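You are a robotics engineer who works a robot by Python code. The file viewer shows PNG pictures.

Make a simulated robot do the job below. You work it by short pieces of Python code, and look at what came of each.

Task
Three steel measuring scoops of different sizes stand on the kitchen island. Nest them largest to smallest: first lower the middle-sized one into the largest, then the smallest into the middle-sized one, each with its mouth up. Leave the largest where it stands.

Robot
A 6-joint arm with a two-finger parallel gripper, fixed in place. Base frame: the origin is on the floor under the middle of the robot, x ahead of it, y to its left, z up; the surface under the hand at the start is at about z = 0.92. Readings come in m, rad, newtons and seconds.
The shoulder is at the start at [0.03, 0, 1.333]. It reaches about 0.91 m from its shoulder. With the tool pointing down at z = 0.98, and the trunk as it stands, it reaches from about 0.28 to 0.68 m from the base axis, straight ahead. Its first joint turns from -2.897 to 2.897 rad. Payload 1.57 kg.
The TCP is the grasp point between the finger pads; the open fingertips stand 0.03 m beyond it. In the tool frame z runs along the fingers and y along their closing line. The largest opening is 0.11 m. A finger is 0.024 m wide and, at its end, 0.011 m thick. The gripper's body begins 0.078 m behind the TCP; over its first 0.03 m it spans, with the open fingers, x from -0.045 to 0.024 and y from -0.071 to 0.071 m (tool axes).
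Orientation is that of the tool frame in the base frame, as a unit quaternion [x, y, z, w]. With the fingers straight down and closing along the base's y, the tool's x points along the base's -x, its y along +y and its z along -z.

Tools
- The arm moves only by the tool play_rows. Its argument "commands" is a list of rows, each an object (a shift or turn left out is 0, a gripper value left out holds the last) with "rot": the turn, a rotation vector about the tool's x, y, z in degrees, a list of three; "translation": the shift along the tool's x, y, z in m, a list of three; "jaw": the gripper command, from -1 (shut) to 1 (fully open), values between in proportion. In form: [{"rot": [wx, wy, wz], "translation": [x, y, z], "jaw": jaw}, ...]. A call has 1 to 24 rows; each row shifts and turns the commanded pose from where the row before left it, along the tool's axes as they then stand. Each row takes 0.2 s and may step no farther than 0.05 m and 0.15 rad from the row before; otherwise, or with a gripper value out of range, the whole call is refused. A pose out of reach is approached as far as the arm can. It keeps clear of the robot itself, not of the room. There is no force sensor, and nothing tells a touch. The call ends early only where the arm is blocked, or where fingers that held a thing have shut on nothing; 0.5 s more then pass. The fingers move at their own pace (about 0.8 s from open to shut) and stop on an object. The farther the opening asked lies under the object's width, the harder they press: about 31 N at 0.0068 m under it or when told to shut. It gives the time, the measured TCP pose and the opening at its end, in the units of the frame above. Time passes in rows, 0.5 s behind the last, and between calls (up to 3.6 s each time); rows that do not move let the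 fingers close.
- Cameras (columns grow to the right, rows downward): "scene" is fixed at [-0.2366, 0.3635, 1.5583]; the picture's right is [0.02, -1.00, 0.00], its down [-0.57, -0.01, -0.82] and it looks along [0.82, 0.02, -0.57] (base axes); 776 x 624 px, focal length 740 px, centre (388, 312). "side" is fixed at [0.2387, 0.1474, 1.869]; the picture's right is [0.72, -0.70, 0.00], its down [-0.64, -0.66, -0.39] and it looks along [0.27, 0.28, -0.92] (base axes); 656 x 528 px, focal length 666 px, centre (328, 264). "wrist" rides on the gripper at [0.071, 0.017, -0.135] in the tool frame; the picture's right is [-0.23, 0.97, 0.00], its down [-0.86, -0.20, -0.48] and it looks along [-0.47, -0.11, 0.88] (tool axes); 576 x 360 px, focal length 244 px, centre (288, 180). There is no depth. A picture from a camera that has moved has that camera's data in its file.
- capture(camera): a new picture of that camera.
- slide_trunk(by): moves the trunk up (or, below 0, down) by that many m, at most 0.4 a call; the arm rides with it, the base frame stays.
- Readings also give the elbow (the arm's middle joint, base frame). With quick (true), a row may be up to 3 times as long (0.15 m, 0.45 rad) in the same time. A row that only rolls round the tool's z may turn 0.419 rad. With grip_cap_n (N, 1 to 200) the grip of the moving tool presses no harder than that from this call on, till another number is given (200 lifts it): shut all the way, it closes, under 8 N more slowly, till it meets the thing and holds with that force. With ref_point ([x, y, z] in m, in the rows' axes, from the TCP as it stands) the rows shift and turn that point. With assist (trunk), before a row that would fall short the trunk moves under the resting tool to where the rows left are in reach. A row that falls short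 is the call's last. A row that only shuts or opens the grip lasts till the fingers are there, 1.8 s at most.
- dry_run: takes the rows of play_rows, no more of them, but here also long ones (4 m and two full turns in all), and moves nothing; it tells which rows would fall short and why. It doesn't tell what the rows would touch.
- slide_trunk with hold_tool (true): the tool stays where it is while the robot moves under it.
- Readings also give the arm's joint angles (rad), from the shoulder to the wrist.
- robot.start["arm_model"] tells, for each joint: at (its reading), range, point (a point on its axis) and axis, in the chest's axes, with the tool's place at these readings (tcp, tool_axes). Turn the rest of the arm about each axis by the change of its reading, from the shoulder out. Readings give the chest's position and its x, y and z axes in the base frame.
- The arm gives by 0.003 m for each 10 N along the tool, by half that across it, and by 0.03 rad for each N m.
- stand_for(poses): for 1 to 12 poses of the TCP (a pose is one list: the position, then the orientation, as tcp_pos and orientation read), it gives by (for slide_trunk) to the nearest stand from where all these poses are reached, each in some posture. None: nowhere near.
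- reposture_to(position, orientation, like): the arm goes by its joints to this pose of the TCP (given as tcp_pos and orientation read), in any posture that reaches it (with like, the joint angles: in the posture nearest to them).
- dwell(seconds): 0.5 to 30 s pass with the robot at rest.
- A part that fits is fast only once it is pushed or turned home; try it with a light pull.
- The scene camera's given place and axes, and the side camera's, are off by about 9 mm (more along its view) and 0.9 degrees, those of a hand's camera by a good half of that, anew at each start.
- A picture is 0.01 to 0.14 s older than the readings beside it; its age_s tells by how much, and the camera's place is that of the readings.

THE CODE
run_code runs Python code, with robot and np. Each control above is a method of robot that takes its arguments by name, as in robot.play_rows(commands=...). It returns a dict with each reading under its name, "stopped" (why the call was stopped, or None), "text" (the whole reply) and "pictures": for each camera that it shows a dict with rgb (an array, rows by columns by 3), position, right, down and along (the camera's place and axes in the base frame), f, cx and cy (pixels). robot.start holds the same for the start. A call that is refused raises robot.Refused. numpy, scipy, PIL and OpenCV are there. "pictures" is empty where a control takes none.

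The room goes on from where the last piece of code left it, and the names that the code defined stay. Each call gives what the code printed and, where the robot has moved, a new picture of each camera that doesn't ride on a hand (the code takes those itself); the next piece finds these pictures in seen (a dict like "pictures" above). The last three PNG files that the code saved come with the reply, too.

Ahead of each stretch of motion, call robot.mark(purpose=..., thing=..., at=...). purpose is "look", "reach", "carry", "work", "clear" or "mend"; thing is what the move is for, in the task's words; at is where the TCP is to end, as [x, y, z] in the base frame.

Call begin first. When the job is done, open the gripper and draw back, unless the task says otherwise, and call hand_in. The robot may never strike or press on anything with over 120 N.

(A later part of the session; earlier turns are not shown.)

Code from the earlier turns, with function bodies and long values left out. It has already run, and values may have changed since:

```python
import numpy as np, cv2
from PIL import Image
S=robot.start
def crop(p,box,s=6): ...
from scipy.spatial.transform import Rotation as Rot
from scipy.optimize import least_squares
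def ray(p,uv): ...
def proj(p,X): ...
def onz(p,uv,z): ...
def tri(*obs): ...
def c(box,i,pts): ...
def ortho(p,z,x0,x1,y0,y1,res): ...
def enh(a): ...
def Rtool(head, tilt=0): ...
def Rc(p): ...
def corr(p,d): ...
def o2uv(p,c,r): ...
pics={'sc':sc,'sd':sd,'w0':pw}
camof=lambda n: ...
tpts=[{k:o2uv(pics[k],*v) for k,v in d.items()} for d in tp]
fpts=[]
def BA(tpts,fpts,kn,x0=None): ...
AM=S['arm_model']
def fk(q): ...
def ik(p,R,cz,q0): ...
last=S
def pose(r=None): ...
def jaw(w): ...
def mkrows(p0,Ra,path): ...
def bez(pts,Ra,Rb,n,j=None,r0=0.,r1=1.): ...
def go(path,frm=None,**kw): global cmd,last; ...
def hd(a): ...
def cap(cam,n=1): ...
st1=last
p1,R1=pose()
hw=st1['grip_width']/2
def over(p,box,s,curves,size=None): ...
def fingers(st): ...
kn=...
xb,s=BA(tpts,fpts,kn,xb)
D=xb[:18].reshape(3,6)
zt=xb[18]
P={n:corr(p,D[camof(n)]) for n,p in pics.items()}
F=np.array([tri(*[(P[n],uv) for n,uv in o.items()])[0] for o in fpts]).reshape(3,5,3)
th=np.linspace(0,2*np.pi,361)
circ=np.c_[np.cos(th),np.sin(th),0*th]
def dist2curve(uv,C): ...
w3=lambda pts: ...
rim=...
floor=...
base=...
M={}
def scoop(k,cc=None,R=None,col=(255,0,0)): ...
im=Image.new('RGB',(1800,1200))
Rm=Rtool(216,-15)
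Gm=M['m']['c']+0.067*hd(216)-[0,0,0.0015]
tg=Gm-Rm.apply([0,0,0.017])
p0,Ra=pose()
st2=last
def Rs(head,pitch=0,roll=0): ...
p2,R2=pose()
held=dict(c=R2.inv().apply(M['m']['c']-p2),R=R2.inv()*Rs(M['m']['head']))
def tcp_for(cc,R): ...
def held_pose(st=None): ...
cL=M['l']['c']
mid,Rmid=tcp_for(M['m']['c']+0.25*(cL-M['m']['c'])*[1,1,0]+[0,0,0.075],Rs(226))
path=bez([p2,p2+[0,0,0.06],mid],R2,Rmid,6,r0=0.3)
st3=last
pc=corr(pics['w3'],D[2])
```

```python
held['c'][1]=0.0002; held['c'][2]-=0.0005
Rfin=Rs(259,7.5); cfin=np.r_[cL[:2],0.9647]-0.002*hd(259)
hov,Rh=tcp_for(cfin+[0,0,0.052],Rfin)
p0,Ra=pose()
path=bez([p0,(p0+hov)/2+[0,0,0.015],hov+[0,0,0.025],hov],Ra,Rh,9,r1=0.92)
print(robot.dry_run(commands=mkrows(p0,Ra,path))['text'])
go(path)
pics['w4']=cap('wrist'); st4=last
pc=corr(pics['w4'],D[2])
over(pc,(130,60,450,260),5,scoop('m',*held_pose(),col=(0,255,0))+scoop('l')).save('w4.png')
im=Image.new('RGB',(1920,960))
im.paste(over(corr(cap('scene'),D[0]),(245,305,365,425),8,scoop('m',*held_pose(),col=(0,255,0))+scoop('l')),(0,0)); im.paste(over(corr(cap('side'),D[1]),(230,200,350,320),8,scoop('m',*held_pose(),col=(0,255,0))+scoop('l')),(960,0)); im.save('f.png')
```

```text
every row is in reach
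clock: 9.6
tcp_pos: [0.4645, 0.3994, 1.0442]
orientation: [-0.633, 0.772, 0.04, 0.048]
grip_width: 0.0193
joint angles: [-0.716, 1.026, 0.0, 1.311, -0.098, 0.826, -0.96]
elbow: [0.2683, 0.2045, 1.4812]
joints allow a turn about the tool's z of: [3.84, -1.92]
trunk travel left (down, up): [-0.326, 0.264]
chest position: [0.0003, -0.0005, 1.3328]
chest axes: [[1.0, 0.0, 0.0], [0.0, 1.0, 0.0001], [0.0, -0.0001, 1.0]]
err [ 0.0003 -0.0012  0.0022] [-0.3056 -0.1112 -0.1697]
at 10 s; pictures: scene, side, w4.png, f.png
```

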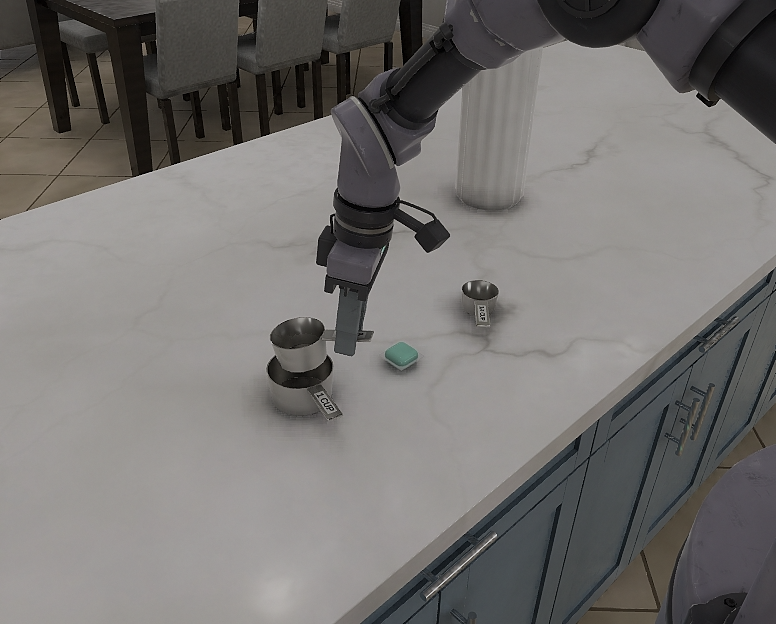

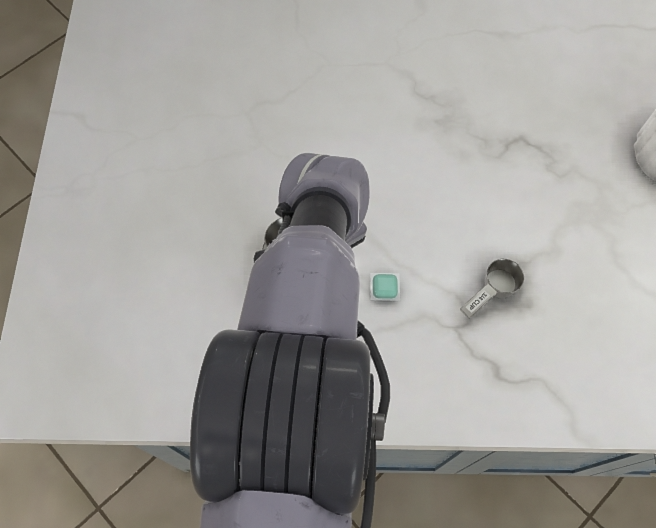

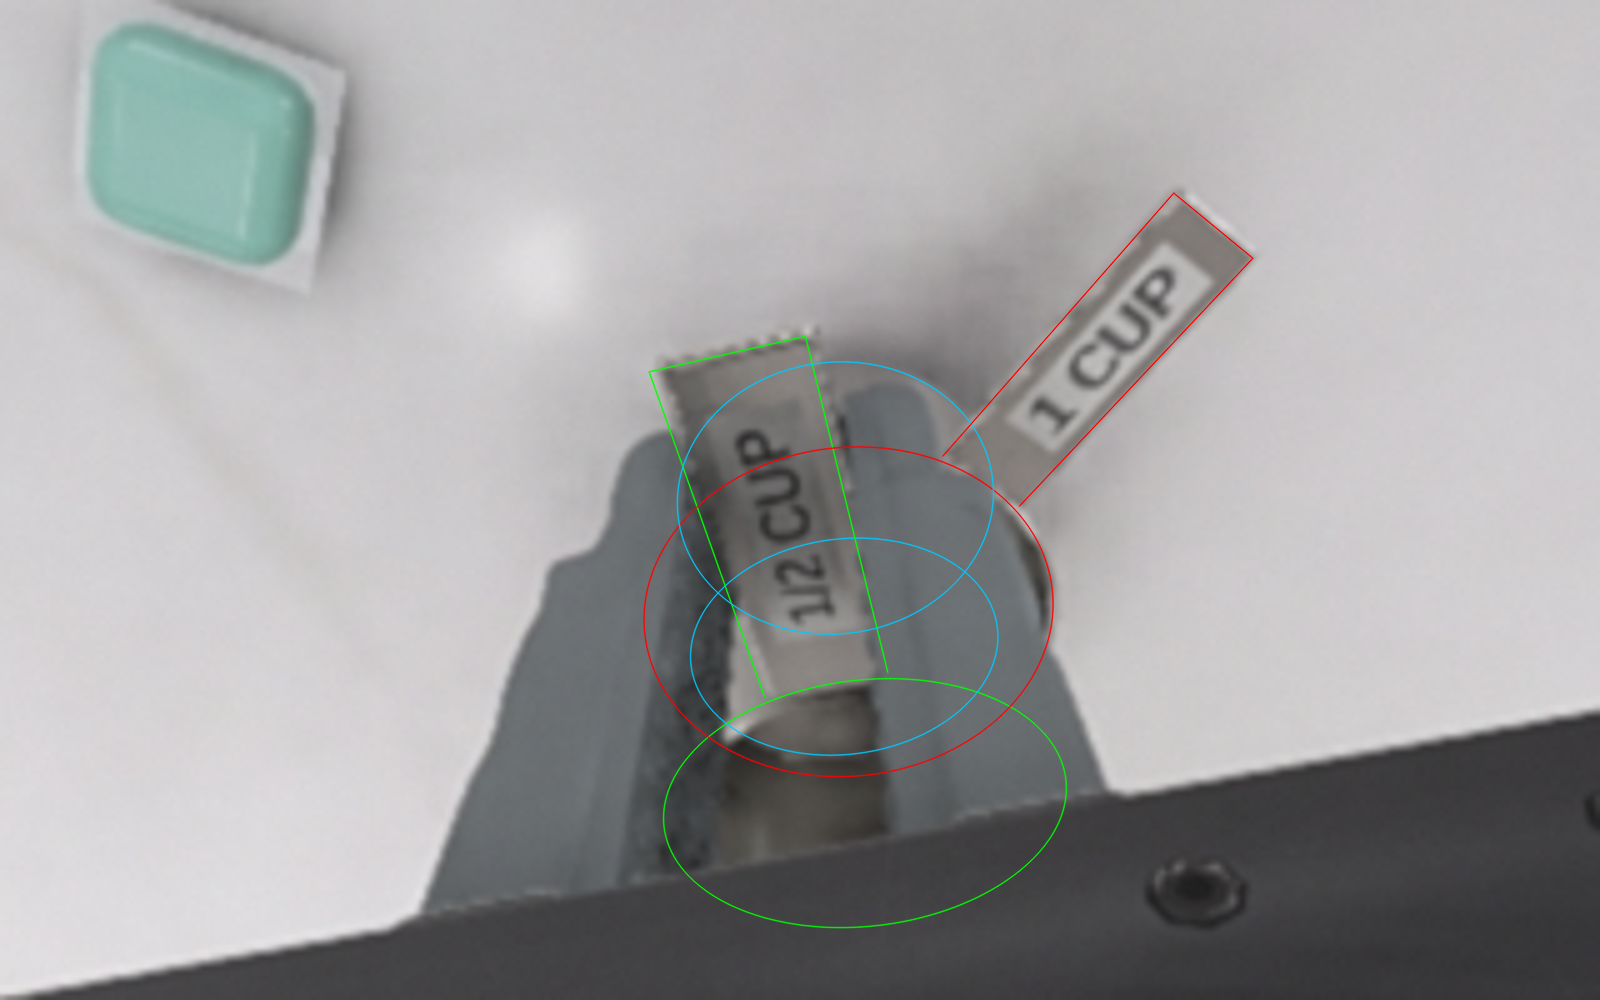

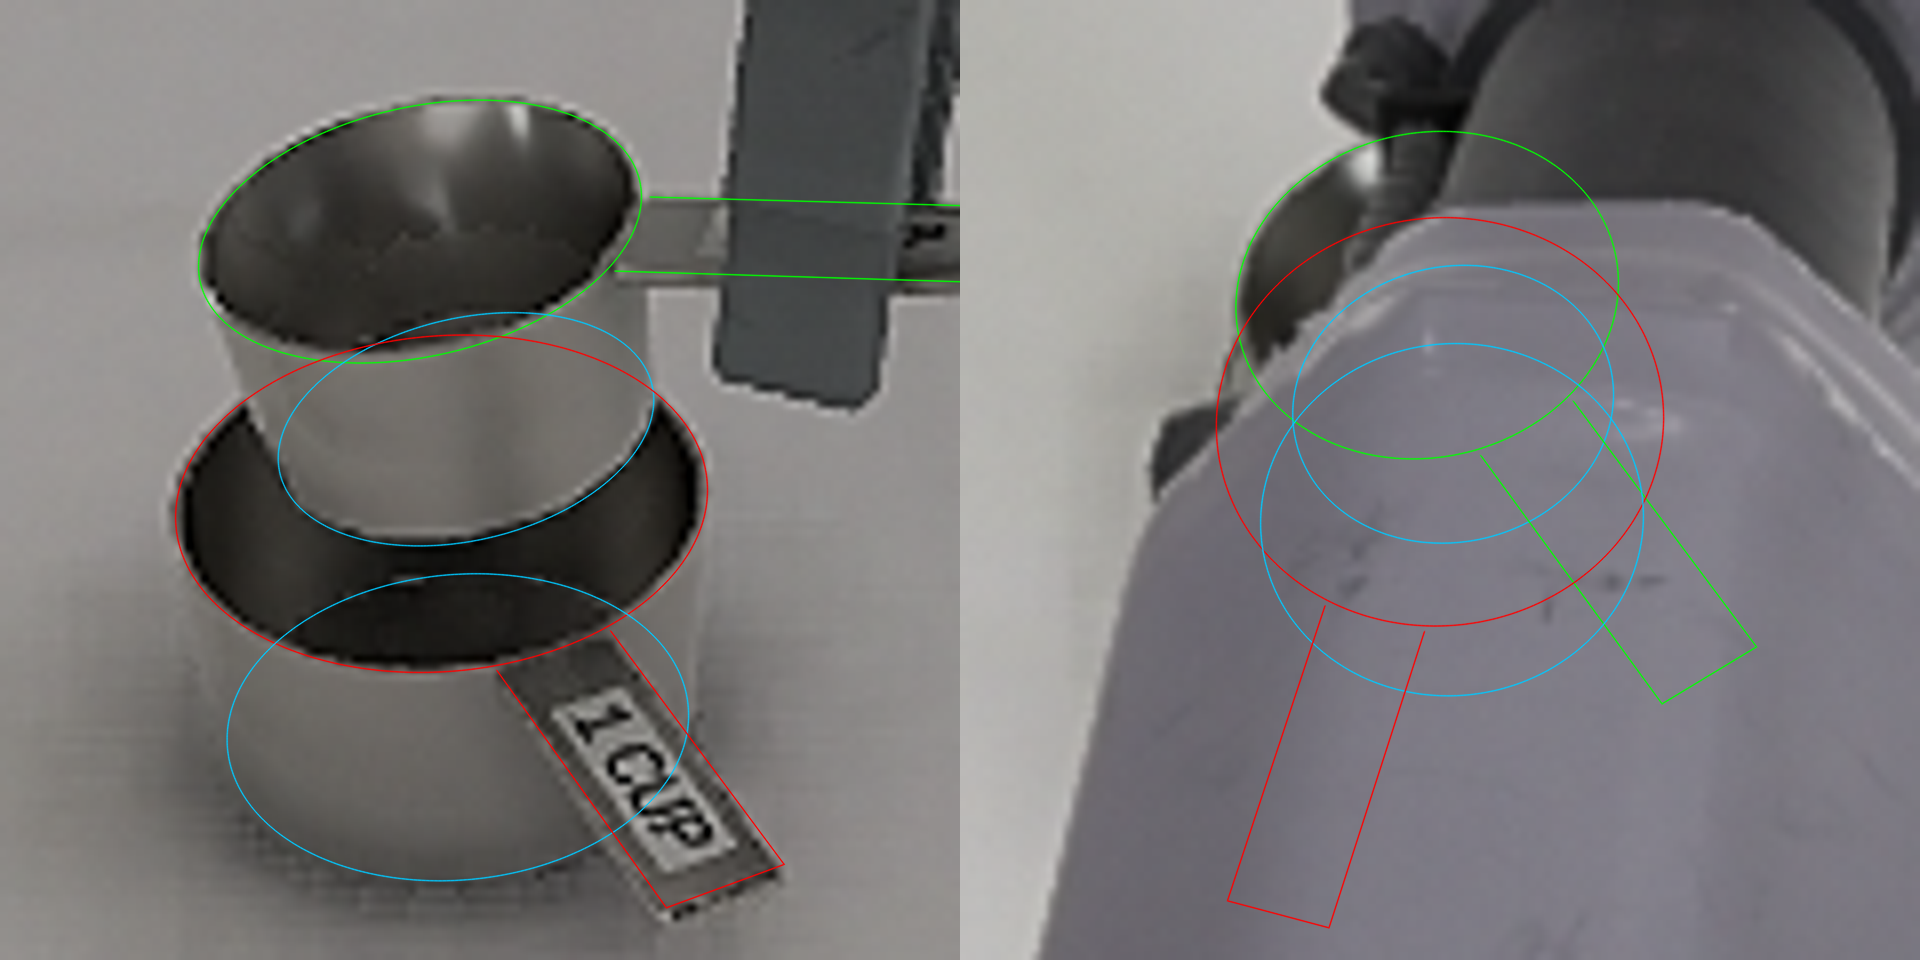

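```python
fin,Rf=tcp_for(cfin,Rfin)
p0,Ra=pose()
path=[(p0+(fin-p0)*[min(1,2*u),min(1,2*u),u],Rf,None) for u in (0.12,0.34,0.58,0.78,0.92,0.98,1)]
go(path)
def look(k,others,name='f.png'):
    cur=scoop(k,*held_pose(),col=(0,255,0))[::2]+others
    im=Image.new('RGB',(1920,960))
    im.paste(over(corr(cap('scene'),D[0]),(245,315,365,435),8,cur),(0,0)); im.paste(over(corr(cap('side'),D[1]),(230,200,350,320),8,cur),(960,0)); im.save(name)
    over(corr(cap('wrist'),D[2]),(130,60,450,260),5,cur).save('w.png')
look('m',scoop('l')[::2]); print(held_pose()[0])
```

```text
clock: 11.5
tcp_pos: [0.4619, 0.4011, 0.9911]
orientation: [-0.634, 0.77, 0.043, 0.049]
grip_width: 0.0193
joint angles: [-0.712, 1.136, 0.0, 1.279, -0.044, 0.733, -0.97]
elbow: [0.2783, 0.2121, 1.4411]
joints allow a turn about the tool's z of: [3.84, -1.92]
trunk travel left (down, up): [-0.326, 0.264]
chest position: [0.0004, -0.0004, 1.3328]
chest axes: [[1.0, 0.0, -0.0001], [0.0, 1.0, 0.0], [0.0001, 0.0, 1.0]]
err [-0.0023  0.0005  0.0011] [0.0362 0.0023 0.0758]
[0.4747 0.4683 0.9659]
at 11 s; pictures: scene, side, f.png, w.png
```

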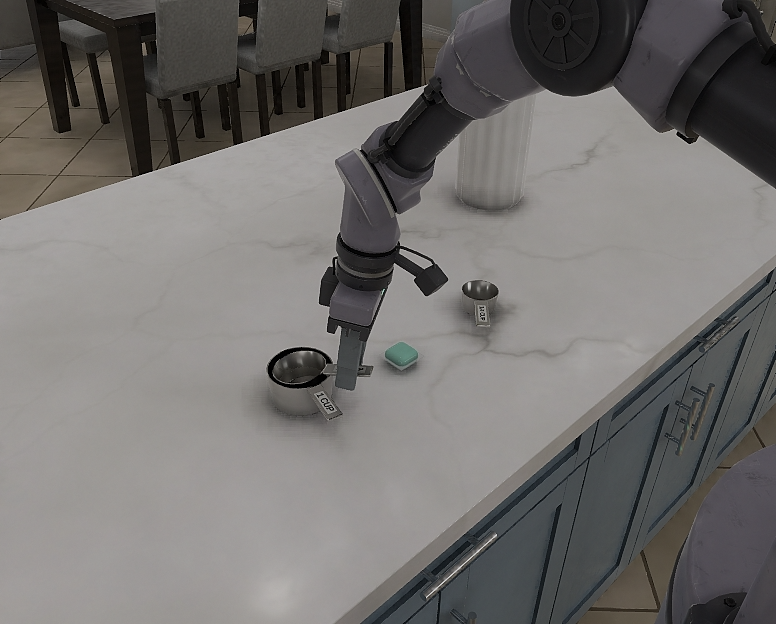

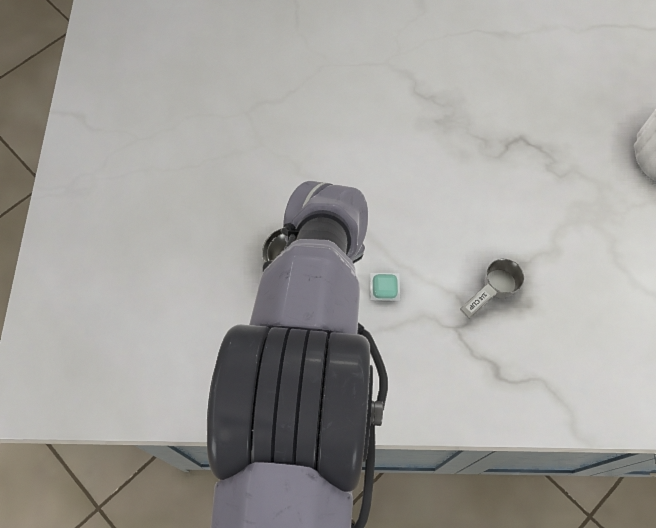

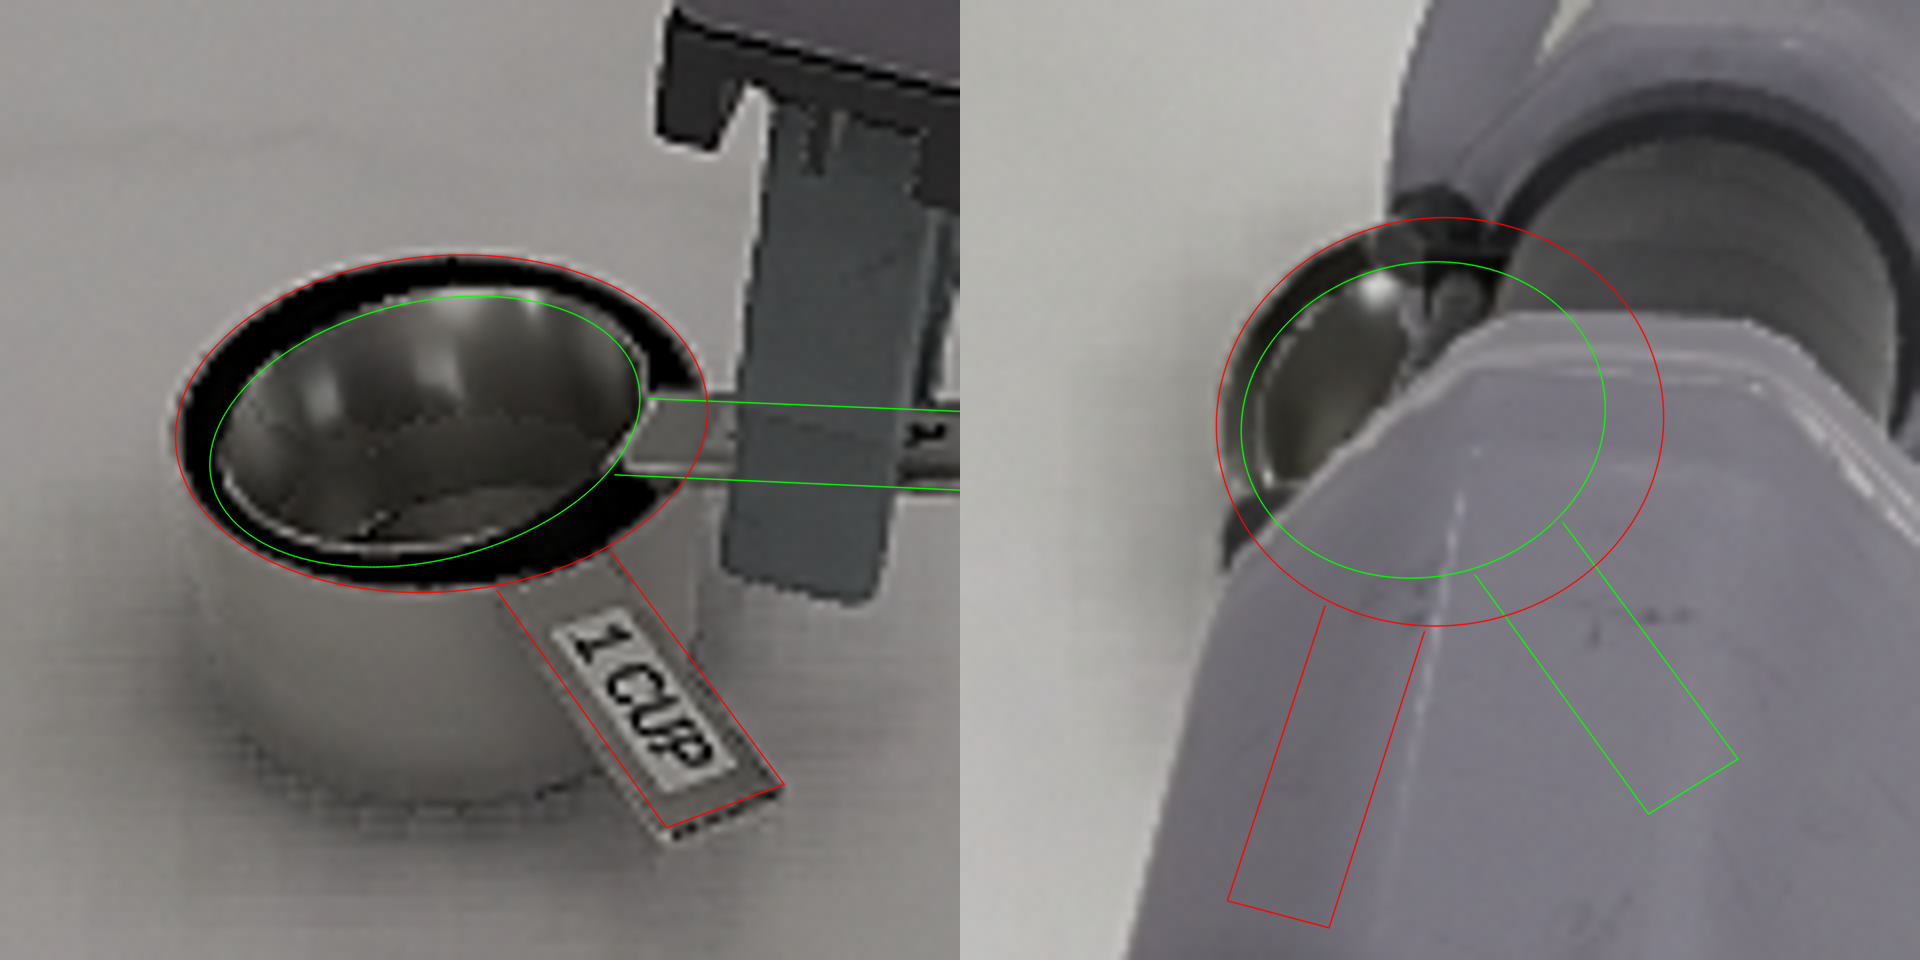

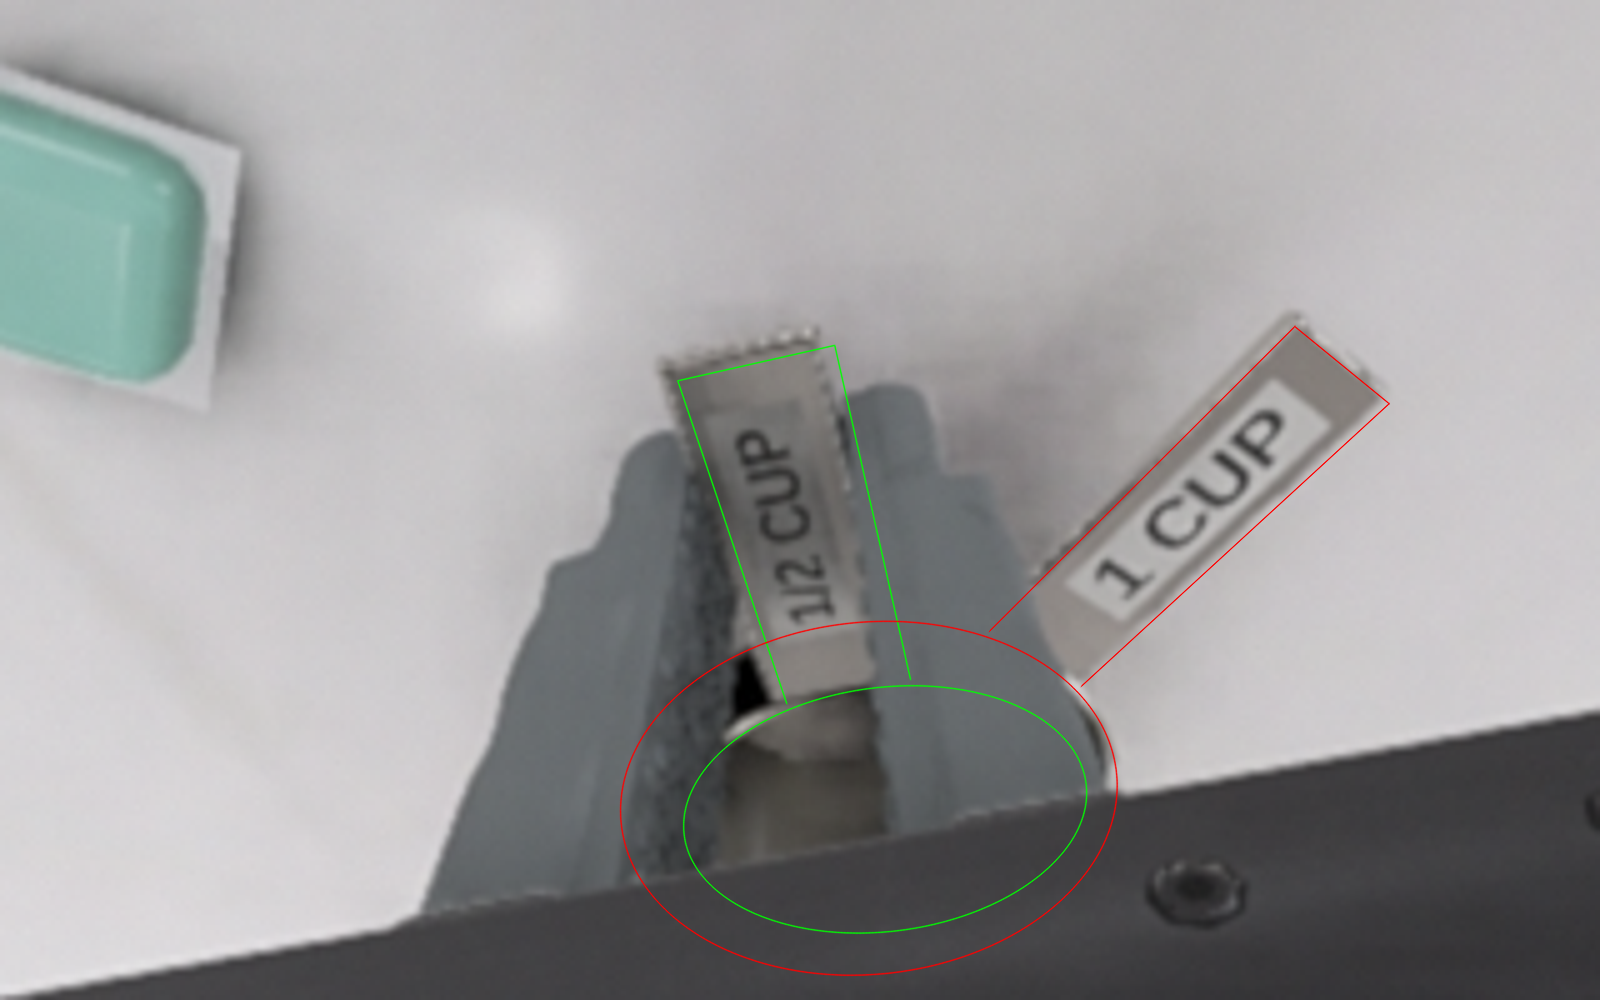

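```python
p0,Ra=pose()
pa=p0-[0,0,0.0013]; pb=pa+[0.004,-0.012,0.05]
robot.mark(purpose='clear',thing='middle-sized measuring scoop',at=[float(v) for v in pb])
path=[(pa,Ra,None),(pa,Ra,jaw(0.031)),(pa,Ra,None)]+bez([pa,pa+[0,-0.003,0.035],pb],Ra,Ra,3)
go(path)
im=Image.new('RGB',(1920,960))
pics['w5']=cap('wrist'); pics['sc5']=cap('scene')
im.paste(over(corr(pics['sc5'],D[0]),(245,315,365,435),8,scoop('l')[::2]),(0,0)); im.paste(over(corr(pics['w5'],D[2]),(220,100,380,260),6,scoop('l')[::2]),(960,0)); im.save('f.png')
```

```text
clock: 13.6
tcp_pos: [0.4635, 0.3882, 1.0394]
orientation: [-0.635, 0.77, 0.044, 0.051]
grip_width: 0.031
joint angles: [-0.693, 1.018, 0.0, 1.354, -0.063, 0.784, -0.995]
elbow: [0.2677, 0.2005, 1.4801]
joints allow a turn about the tool's z of: [4.014, -1.92]
trunk travel left (down, up): [-0.326, 0.264]
chest position: [0.0003, -0.0003, 1.3328]
chest axes: [[1.0, 0.0, 0.0], [0.0, 1.0, -0.0001], [0.0, 0.0001, 1.0]]
err [-0.0024 -0.0009 -0.0004] [ 0.2279 -0.1088  0.084 ]
at 14 s; pictures: scene, side, f.png
```

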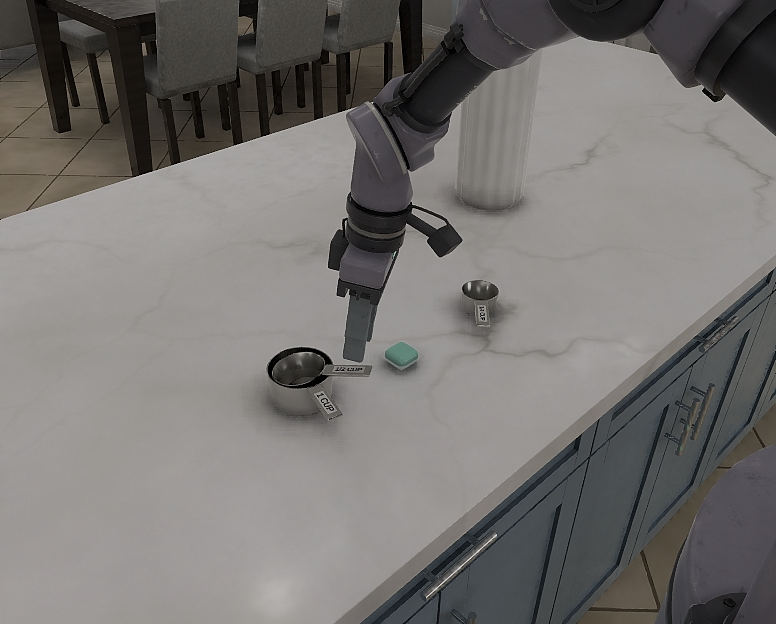

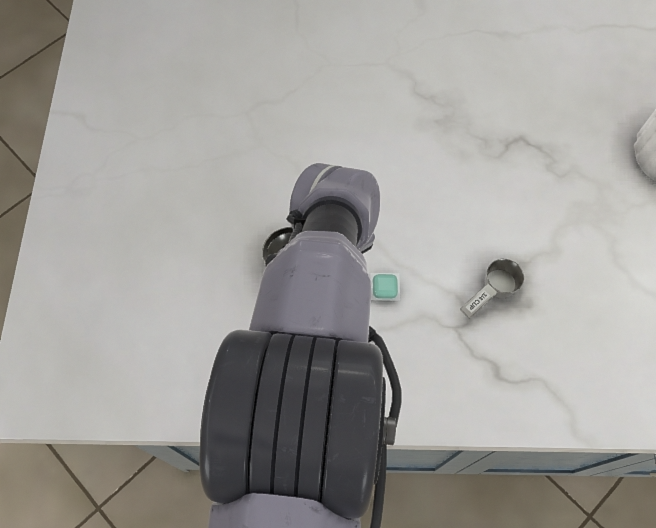

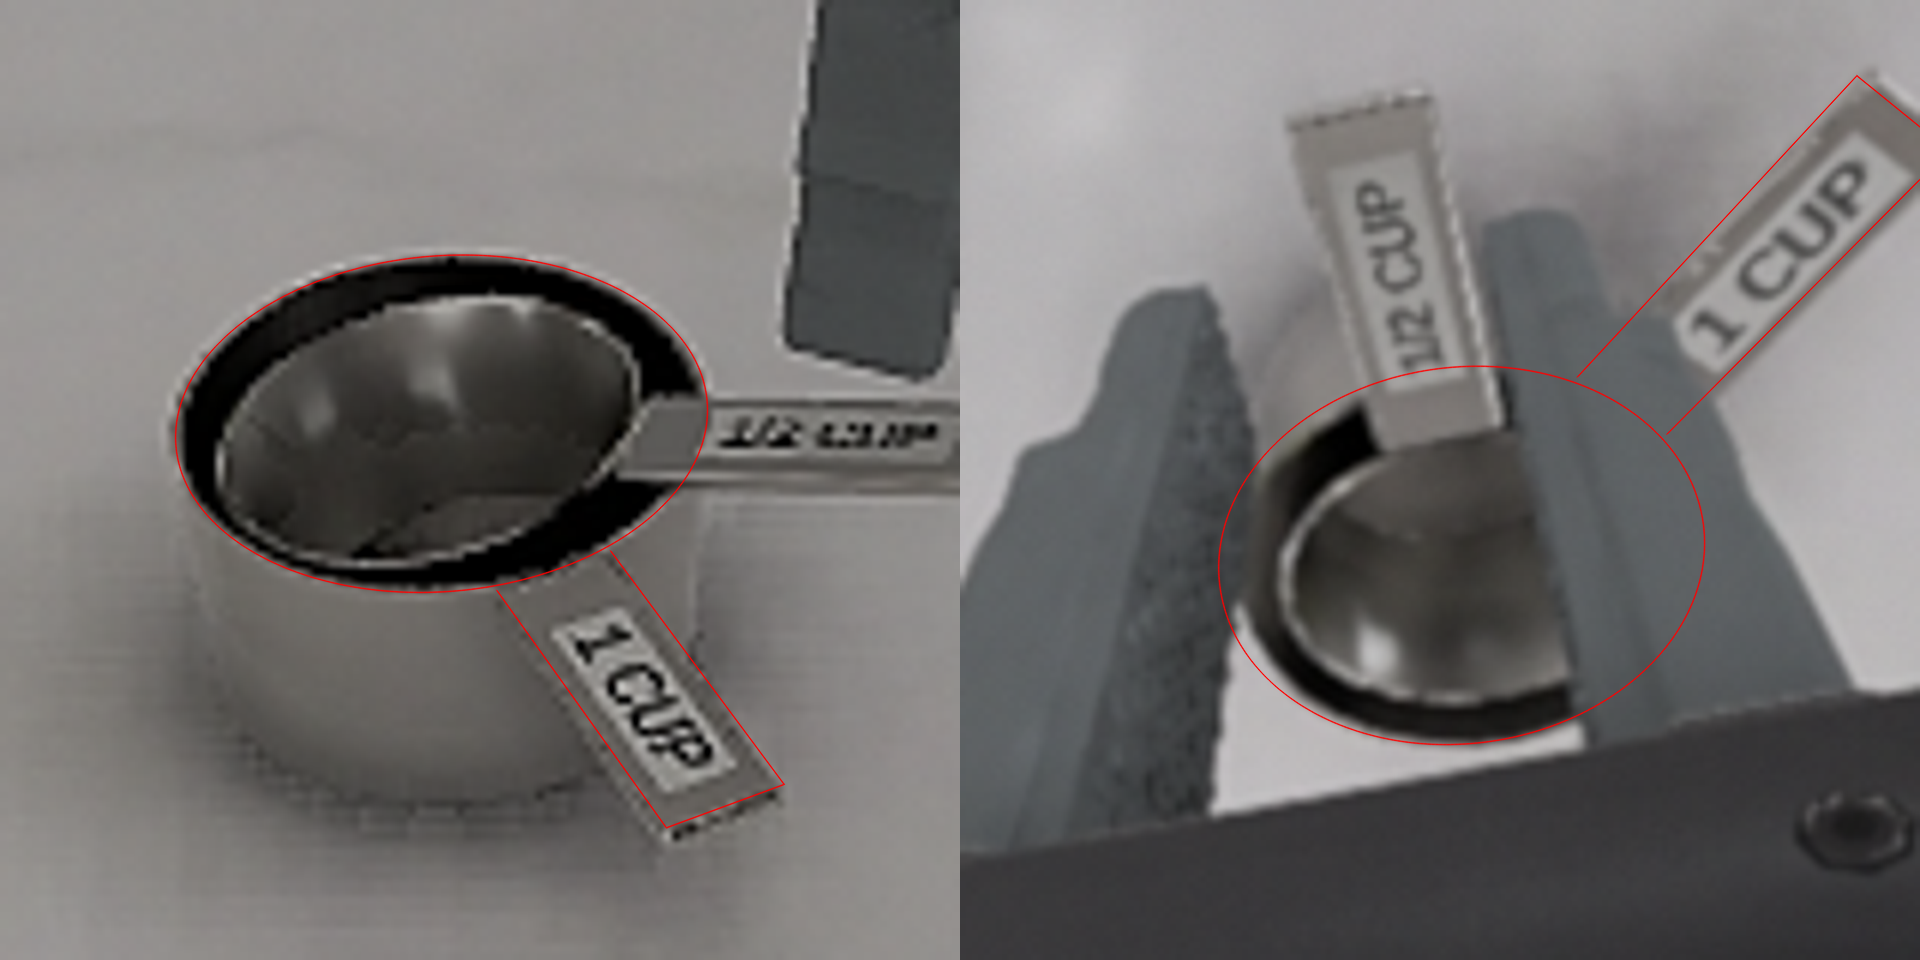

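```python
Rsm=Rtool(178,-18)
Gs=M['s']['c']+0.068*hd(178)-[0,0,0.0015]
pre=Gs-Rsm.apply([0,0,0.018+0.04])
p0,Ra=pose()
path=bez([p0,p0+[0.03,-0.05,0.025],pre+[-0.025,0.01,0.05],pre],Ra,Rsm,13,j=lambda s_: jaw(0.046) if s_>0.4 else None)
rows=mkrows(p0,Ra,path); print(max(np.radians(np.linalg.norm(r['rot'])) for r in rows))
t=robot.dry_run(commands=rows)['text']; print(t)
if 'every row' in t:
    robot.mark(purpose='reach',thing='smallest measuring scoop',at=[float(v) for v in Gs-Rsm.apply([0,0,0.018])])
    go(path); st6=last
    pics['w6']=cap('wrist'); pics['sc6']=cap('scene',2); pics['sd6']=cap('side',2)
    over(corr(pics['w6'],D[2]),(176,0,576,260),4,scoop('s')+scoop('l')+fingers(st6)).save('w.png')
    im=Image.new('RGB',(1920,960))
    im.paste(crop(pics['sc6'],(260,320,380,440),8),(0,0)); im.paste(crop(pics['sd6'],(250,215,346,311),10),(960,0)); im.save('f.png')
    over(corr(pics['sc6'],D[0]),(425,240,545,360),8,scoop('s')+fingers(st6)).save('g.png')
```

```text
0.1304007072259165
every row is in reach
clock: 16.5
tcp_pos: [0.6021, 0.223, 1.0027]
orientation: [0.017, 0.988, -0.002, 0.153]
grip_width: 0.0461
joint angles: [-0.426, 1.091, 0.0, 1.374, -0.456, 0.489, 0.623]
elbow: [0.3208, 0.1345, 1.4593]
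joints allow a turn about the tool's z of: [2.269, -3.665]
trunk travel left (down, up): [-0.326, 0.264]
chest position: [0.0005, -0.0005, 1.3328]
chest axes: [[1.0, 0.0, -0.0002], [0.0, 1.0, 0.0001], [0.0002, -0.0001, 1.0]]
err [ 0.0016 -0.0005 -0.0008] [0.0853 0.3929 0.0398]
at 17 s; pictures: scene, side, w.png, f.png, g.png
```

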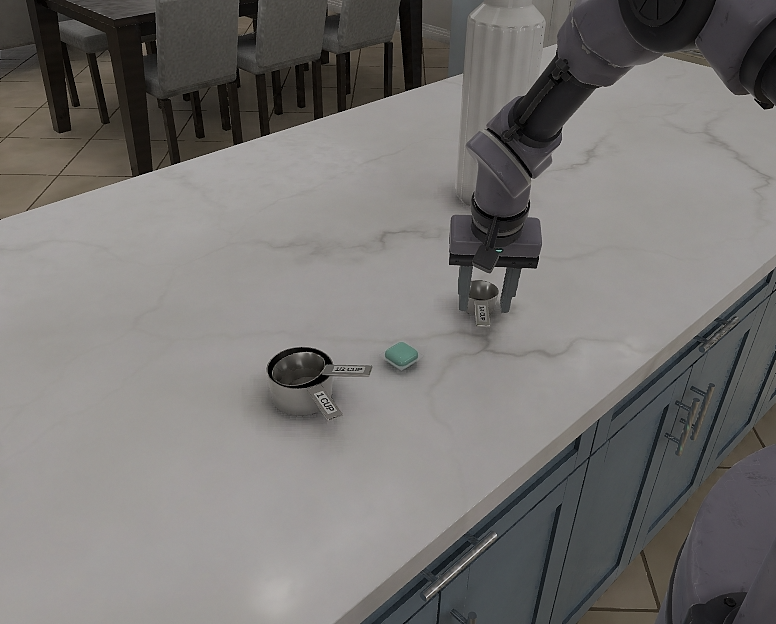

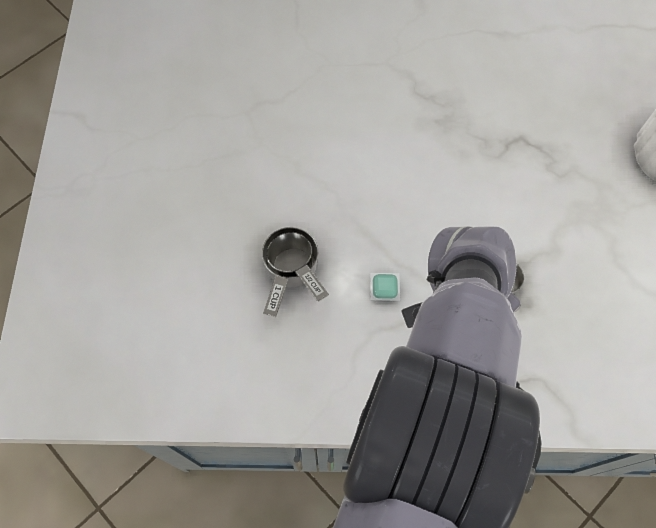

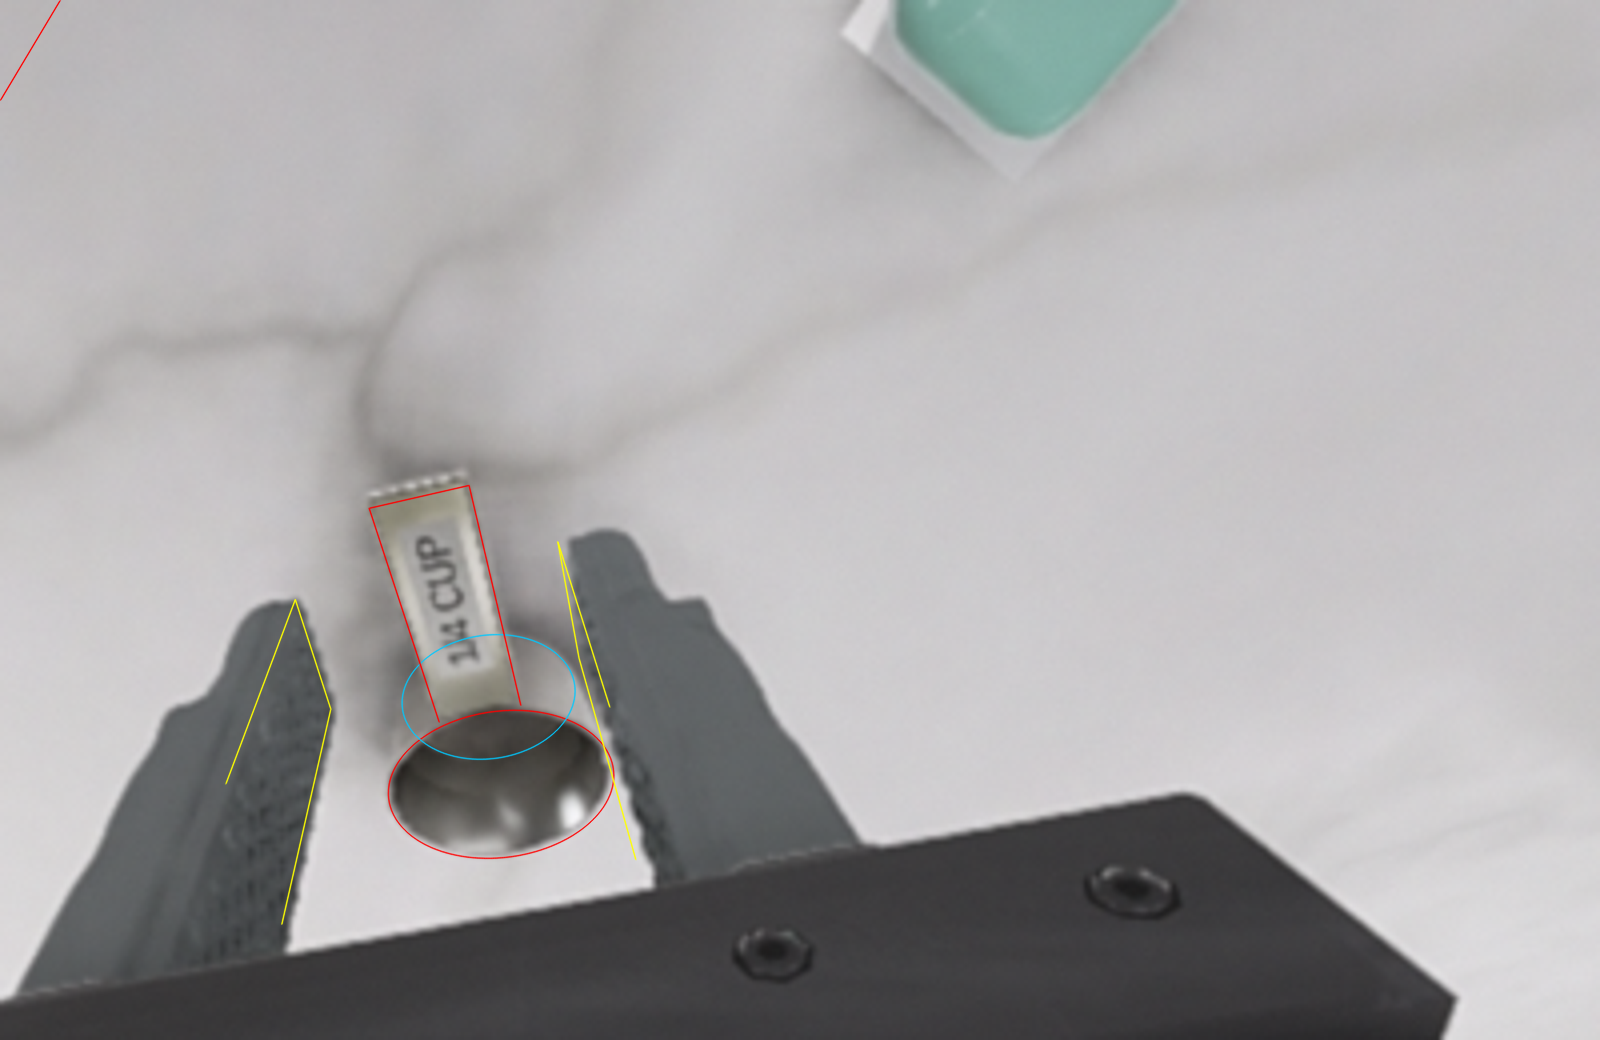

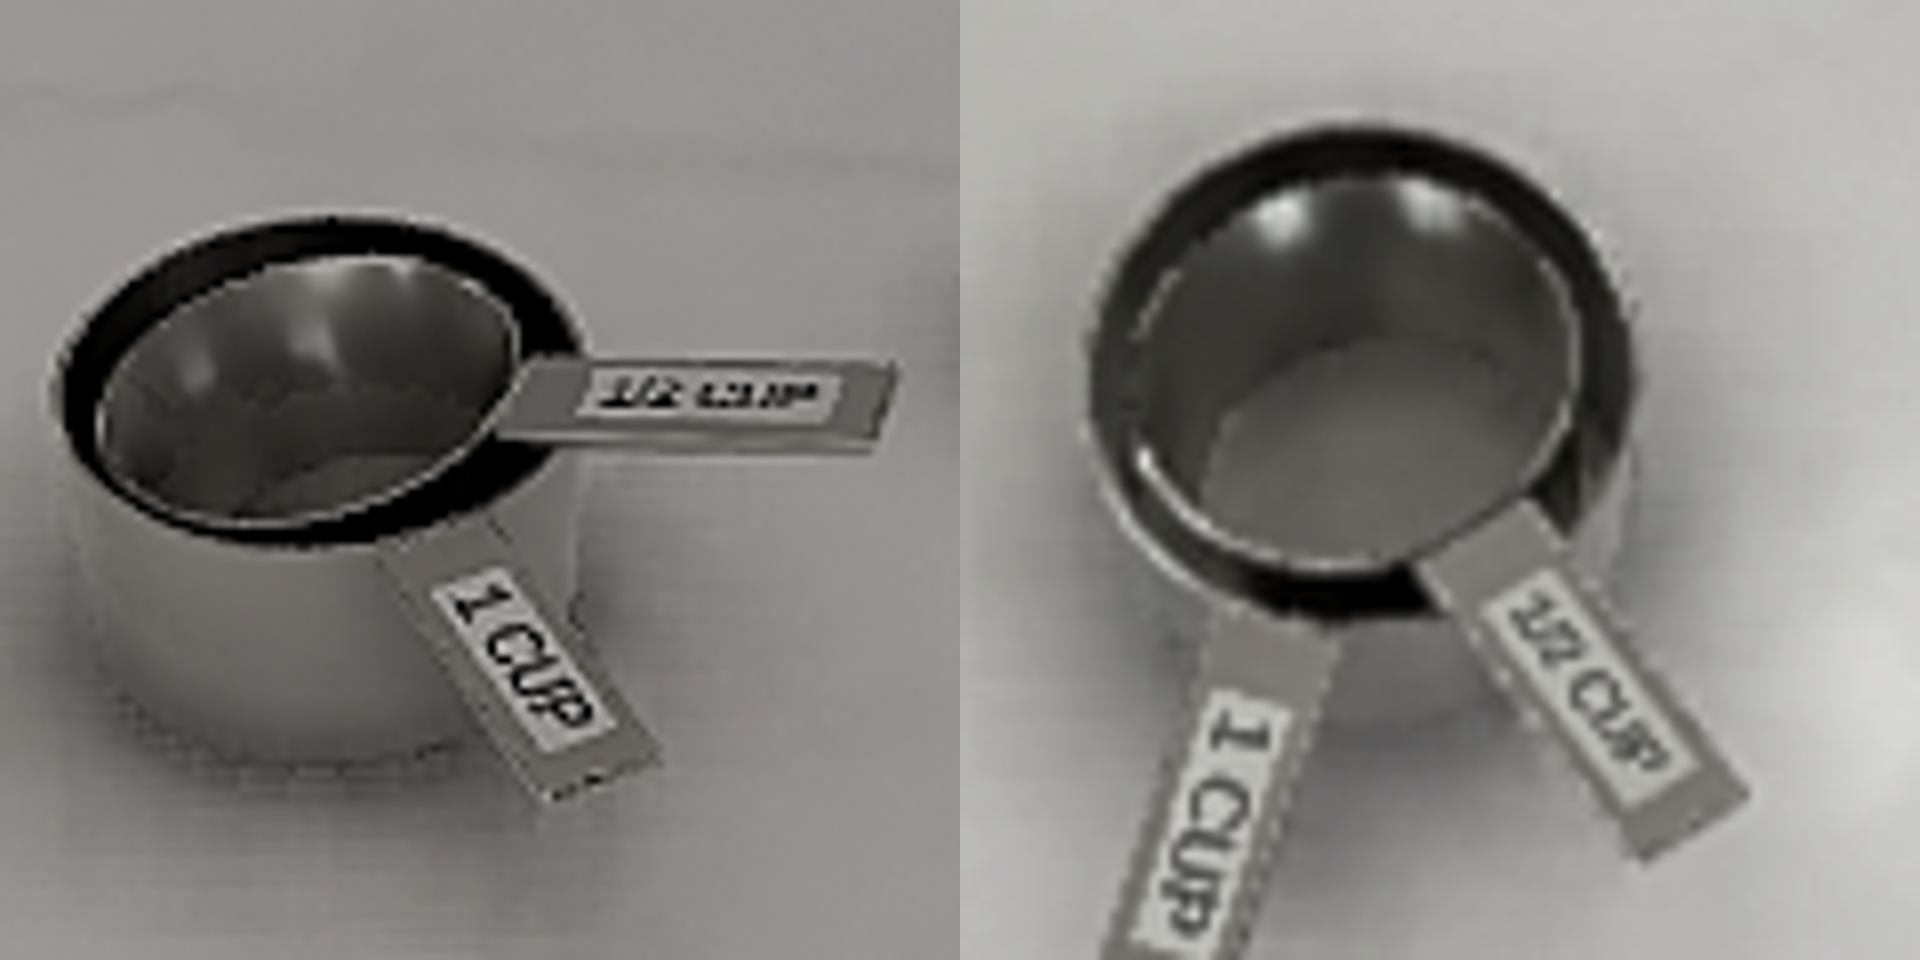

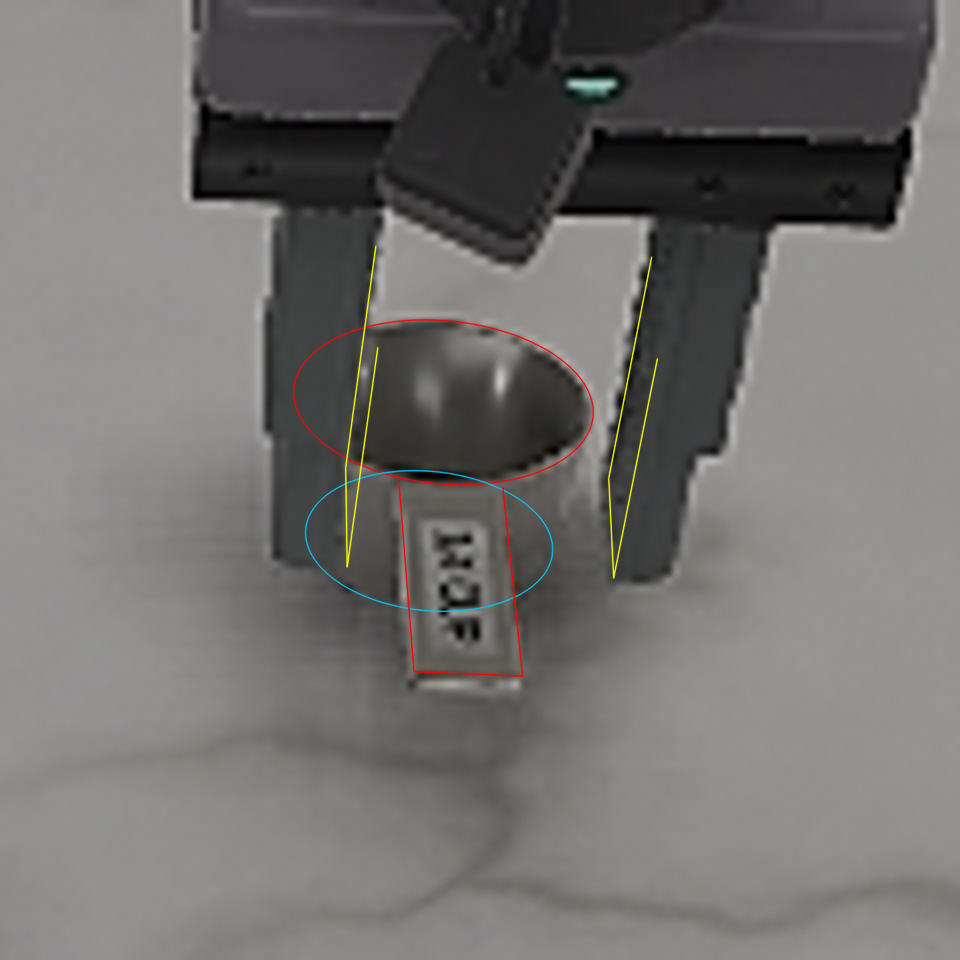

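```python
offs=[];rots=[]
for n,st in (('w0',S),('w1',st1),('w2',st2),('w3',st3),('w4',st4),('w6',st6)):
    a,b=pose(st); offs.append(b.inv().apply(pics[n]['position']-a)); rots.append(b.inv()*Rot.from_matrix(Rc(pics[n])))
print(np.array(offs)); coff=np.mean(offs,0); crot=Rot.concatenate(rots).mean()
def best(pw_,st=None):
    a,b=pose(st); Rw=Rot.from_matrix(Rc(pw_))*crot.inv(); R=Rot.concatenate([b,Rw]).mean()
    aw=pw_['position']-Rw.apply(coff); print('cam-tcp',aw-a,np.degrees((Rw*b.inv()).as_rotvec()))
    return 0.4*a+0.6*aw,R
print(best(pics['w6'])[0])
Psc=corr(pics['sc6'],D[0]);Psd=corr(pics['sd6'],D[1])
a_=lambda pts:np.array([(260+x/8,320+y/8) for x,y in pts]); b_=lambda pts:np.array([(250+(x-960)/10,215+y/10) for x,y in pts])
ra=a_([(101,430),(140,342),(230,282),(370,256),(470,280),(519,345),(440,462),(350,508),(250,526),(160,505)])
rb_=b_([(1143,460),(1200,532),(1320,567),(1555,435),(1577,350),(1545,258),(1480,203),(1400,176),(1270,195),(1170,277),(1138,335)])
def res(x):
    R=Rs(*x[3:6]); C=x[:3]+R.apply(x[6]*circ)
    E=x[:3]+R.apply([[.0932,.0095,0],[.0932,-.0095,0]])
    return np.r_[dist2curve(ra,proj(Psc,C)),dist2curve(rb_,proj(Psd,C)),.5*(proj(Psc,E)-a_([(899,363),(879,438)])).ravel(),.5*(proj(Psd,E)-b_([(1750,792),(1640,860)])).ravel()]
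s_=least_squares(res,np.r_[cfin,259,8,0,.0335],x_scale=[.01]*3+[5]*3+[.01]); xm=s_.x; print(xm,np.std(s_.fun),xm[:3]-cL)
cM=xm[:3];RM=Rs(*xm[3:6])
def clear_s(cc,R):
    m=M['s']; top=cc+R.apply(m['r']*circ); bot=cc+R.apply(m['rb']*circ-[0,0,m['h']])
    pts=np.concatenate([top*u+bot*(1-u) for u in np.linspace(0,1,21)])
    q=RM.inv().apply(pts-cM); ins=q[:,2]<0
    rin=0.0328+(0.0328-0.0283)*q[:,2]/0.038
    wall=(rin-np.hypot(q[:,0],q[:,1]))[ins].min() if ins.any() else 1
    fl=q[:,2].min()+0.0382-0.0015
    hp=cc+R.apply([[x,y,-.0035] for x in np.arange(.028,.06,.0005) for y in(-.0095,0,.0095)])
    rr=np.hypot(*(hp-cL)[:,:2].T); gl=(hp[:,2]-cL[2])[(rr>.040)&(rr<.042)].min()
    q=RM.inv().apply(hp-cM); rr=np.hypot(q[:,0],q[:,1]); sel=(rr>.0325)&(rr<.0345); gm=q[sel,2].min() if sel.any() else 1
    return np.array([wall,fl,gl,gm])
from scipy.optimize import minimize
for hdg in (163,):
 for pit in (5,7,9):
  for rol in (0,4,8):
    R=Rs(hdg,pit,rol); z=cL[2]+.0035+.0005-0.042*np.sin(np.radians(pit))+.0095*abs(np.sin(np.radians(rol)))
    o=minimize(lambda v:-clear_s(np.r_[cM[:2]+v*1e-3,z],R)[0]*1e3,[1.,-1.],method='Nelder-Mead',options=dict(xatol=.05,fatol=.01,initial_simplex=[[0,0],[2,0],[0,2]]))
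    cc=np.r_[cM[:2]+o.x*1e-3,z]
    Rt=R*Rs(178).inv()*Rsm; tp_=cc+R.apply([.068,0,-.0015])-Rt.apply([0,0,.018])
    print(pit,rol,R.apply([0,0,1]),cc,clear_s(cc,R),*ik(tp_,Rt,1.3328,AM['at']))
print(RM.apply([0,0,1]))
```

```text
[[ 0.0713  0.0171 -0.1358]
 [ 0.0701  0.0171 -0.1344]
 [ 0.07    0.0177 -0.134 ]
 [ 0.071   0.0171 -0.1354]
 [ 0.0701  0.0189 -0.1354]
 [ 0.0698  0.0183 -0.1338]]
cam-tcp [ 0.0007  0.0006 -0.0009] [ 0.0684  0.079  -0.0646]
[0.6025 0.2233 1.0022]
[  0.4767   0.4678   0.9648 259.7032   8.1849   0.4227   0.0335] 0.28405097840469157 [-0.0001  0.002  -0.0015]
5 0 [ 0.0833 -0.0255  0.9962] [0.4774 0.4662 0.9667] [0.003  0.0029 0.0003 0.0004] [-0.9956  1.2504  0.      1.0385 -0.5536  0.948   1.2457] 1.3635988195216568e-08
5 4 [0.1035 0.0413 0.9938] [0.4776 0.4672 0.9673] [0.0036 0.0045 0.0003 0.0018] [-1.0039  1.3132  0.      0.8964 -0.5954  1.1207  1.1542] 5.904059637884008e-11
5 8 [0.1232 0.1079 0.9865] [0.4779 0.4681 0.968 ] [0.0041 0.0058 0.0002 0.0033] [-1.0118  1.3974  0.      0.7145 -0.6541  1.3183  1.0474] 3.3700399792604716e-11
7 0 [ 0.1165 -0.0356  0.9925] [0.4778 0.4659 0.9652] [0.0026 0.001  0.0003 0.0001] [-0.9803  1.2524  0.      1.0232 -0.5069  0.9636  1.1883] 1.0972675956280476e-08
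7 4 [0.1367 0.0312 0.9901] [0.4779 0.4668 0.9659] [0.0031 0.0025 0.0002 0.0015] [-0.989   1.3162  0.      0.8795 -0.5568  1.1378  1.1038] 6.08404386356248e-11
7 8 [0.1561 0.0978 0.9829] [0.4781 0.4677 0.9665] [0.0034 0.0036 0.0002 0.0029] [-0.9974  1.4025  0.      0.6935 -0.6229  1.3387  1.0014] 8.093035709974557e-11
9 0 [ 0.1496 -0.0457  0.9877] [0.4782 0.4656 0.9637] [ 0.0021 -0.0009  0.0003 -0.0003] [-0.9648  1.256   0.      1.0057 -0.4627  0.9829  1.1314] 9.47799460061221e-09
9 4 [0.1696 0.0211 0.9853] [0.4783 0.4664 0.9644] [0.0026 0.0005 0.0002 0.0012] [-0.9739  1.3214  0.      0.8592 -0.5206  1.1591  1.053 ] 1.1297144887887487e-10
9 8 [0.1888 0.0878 0.9781] [0.4785 0.4673 0.9651] [0.0028 0.0015 0.0002 0.0026] [-0.9828  1.4112  0.      0.6662 -0.5944  1.365   0.9538] 3.174742542910039e-10
[0.0182 0.1414 0.9898]
at 17 s; pictures: none, as the robot has not moved
```

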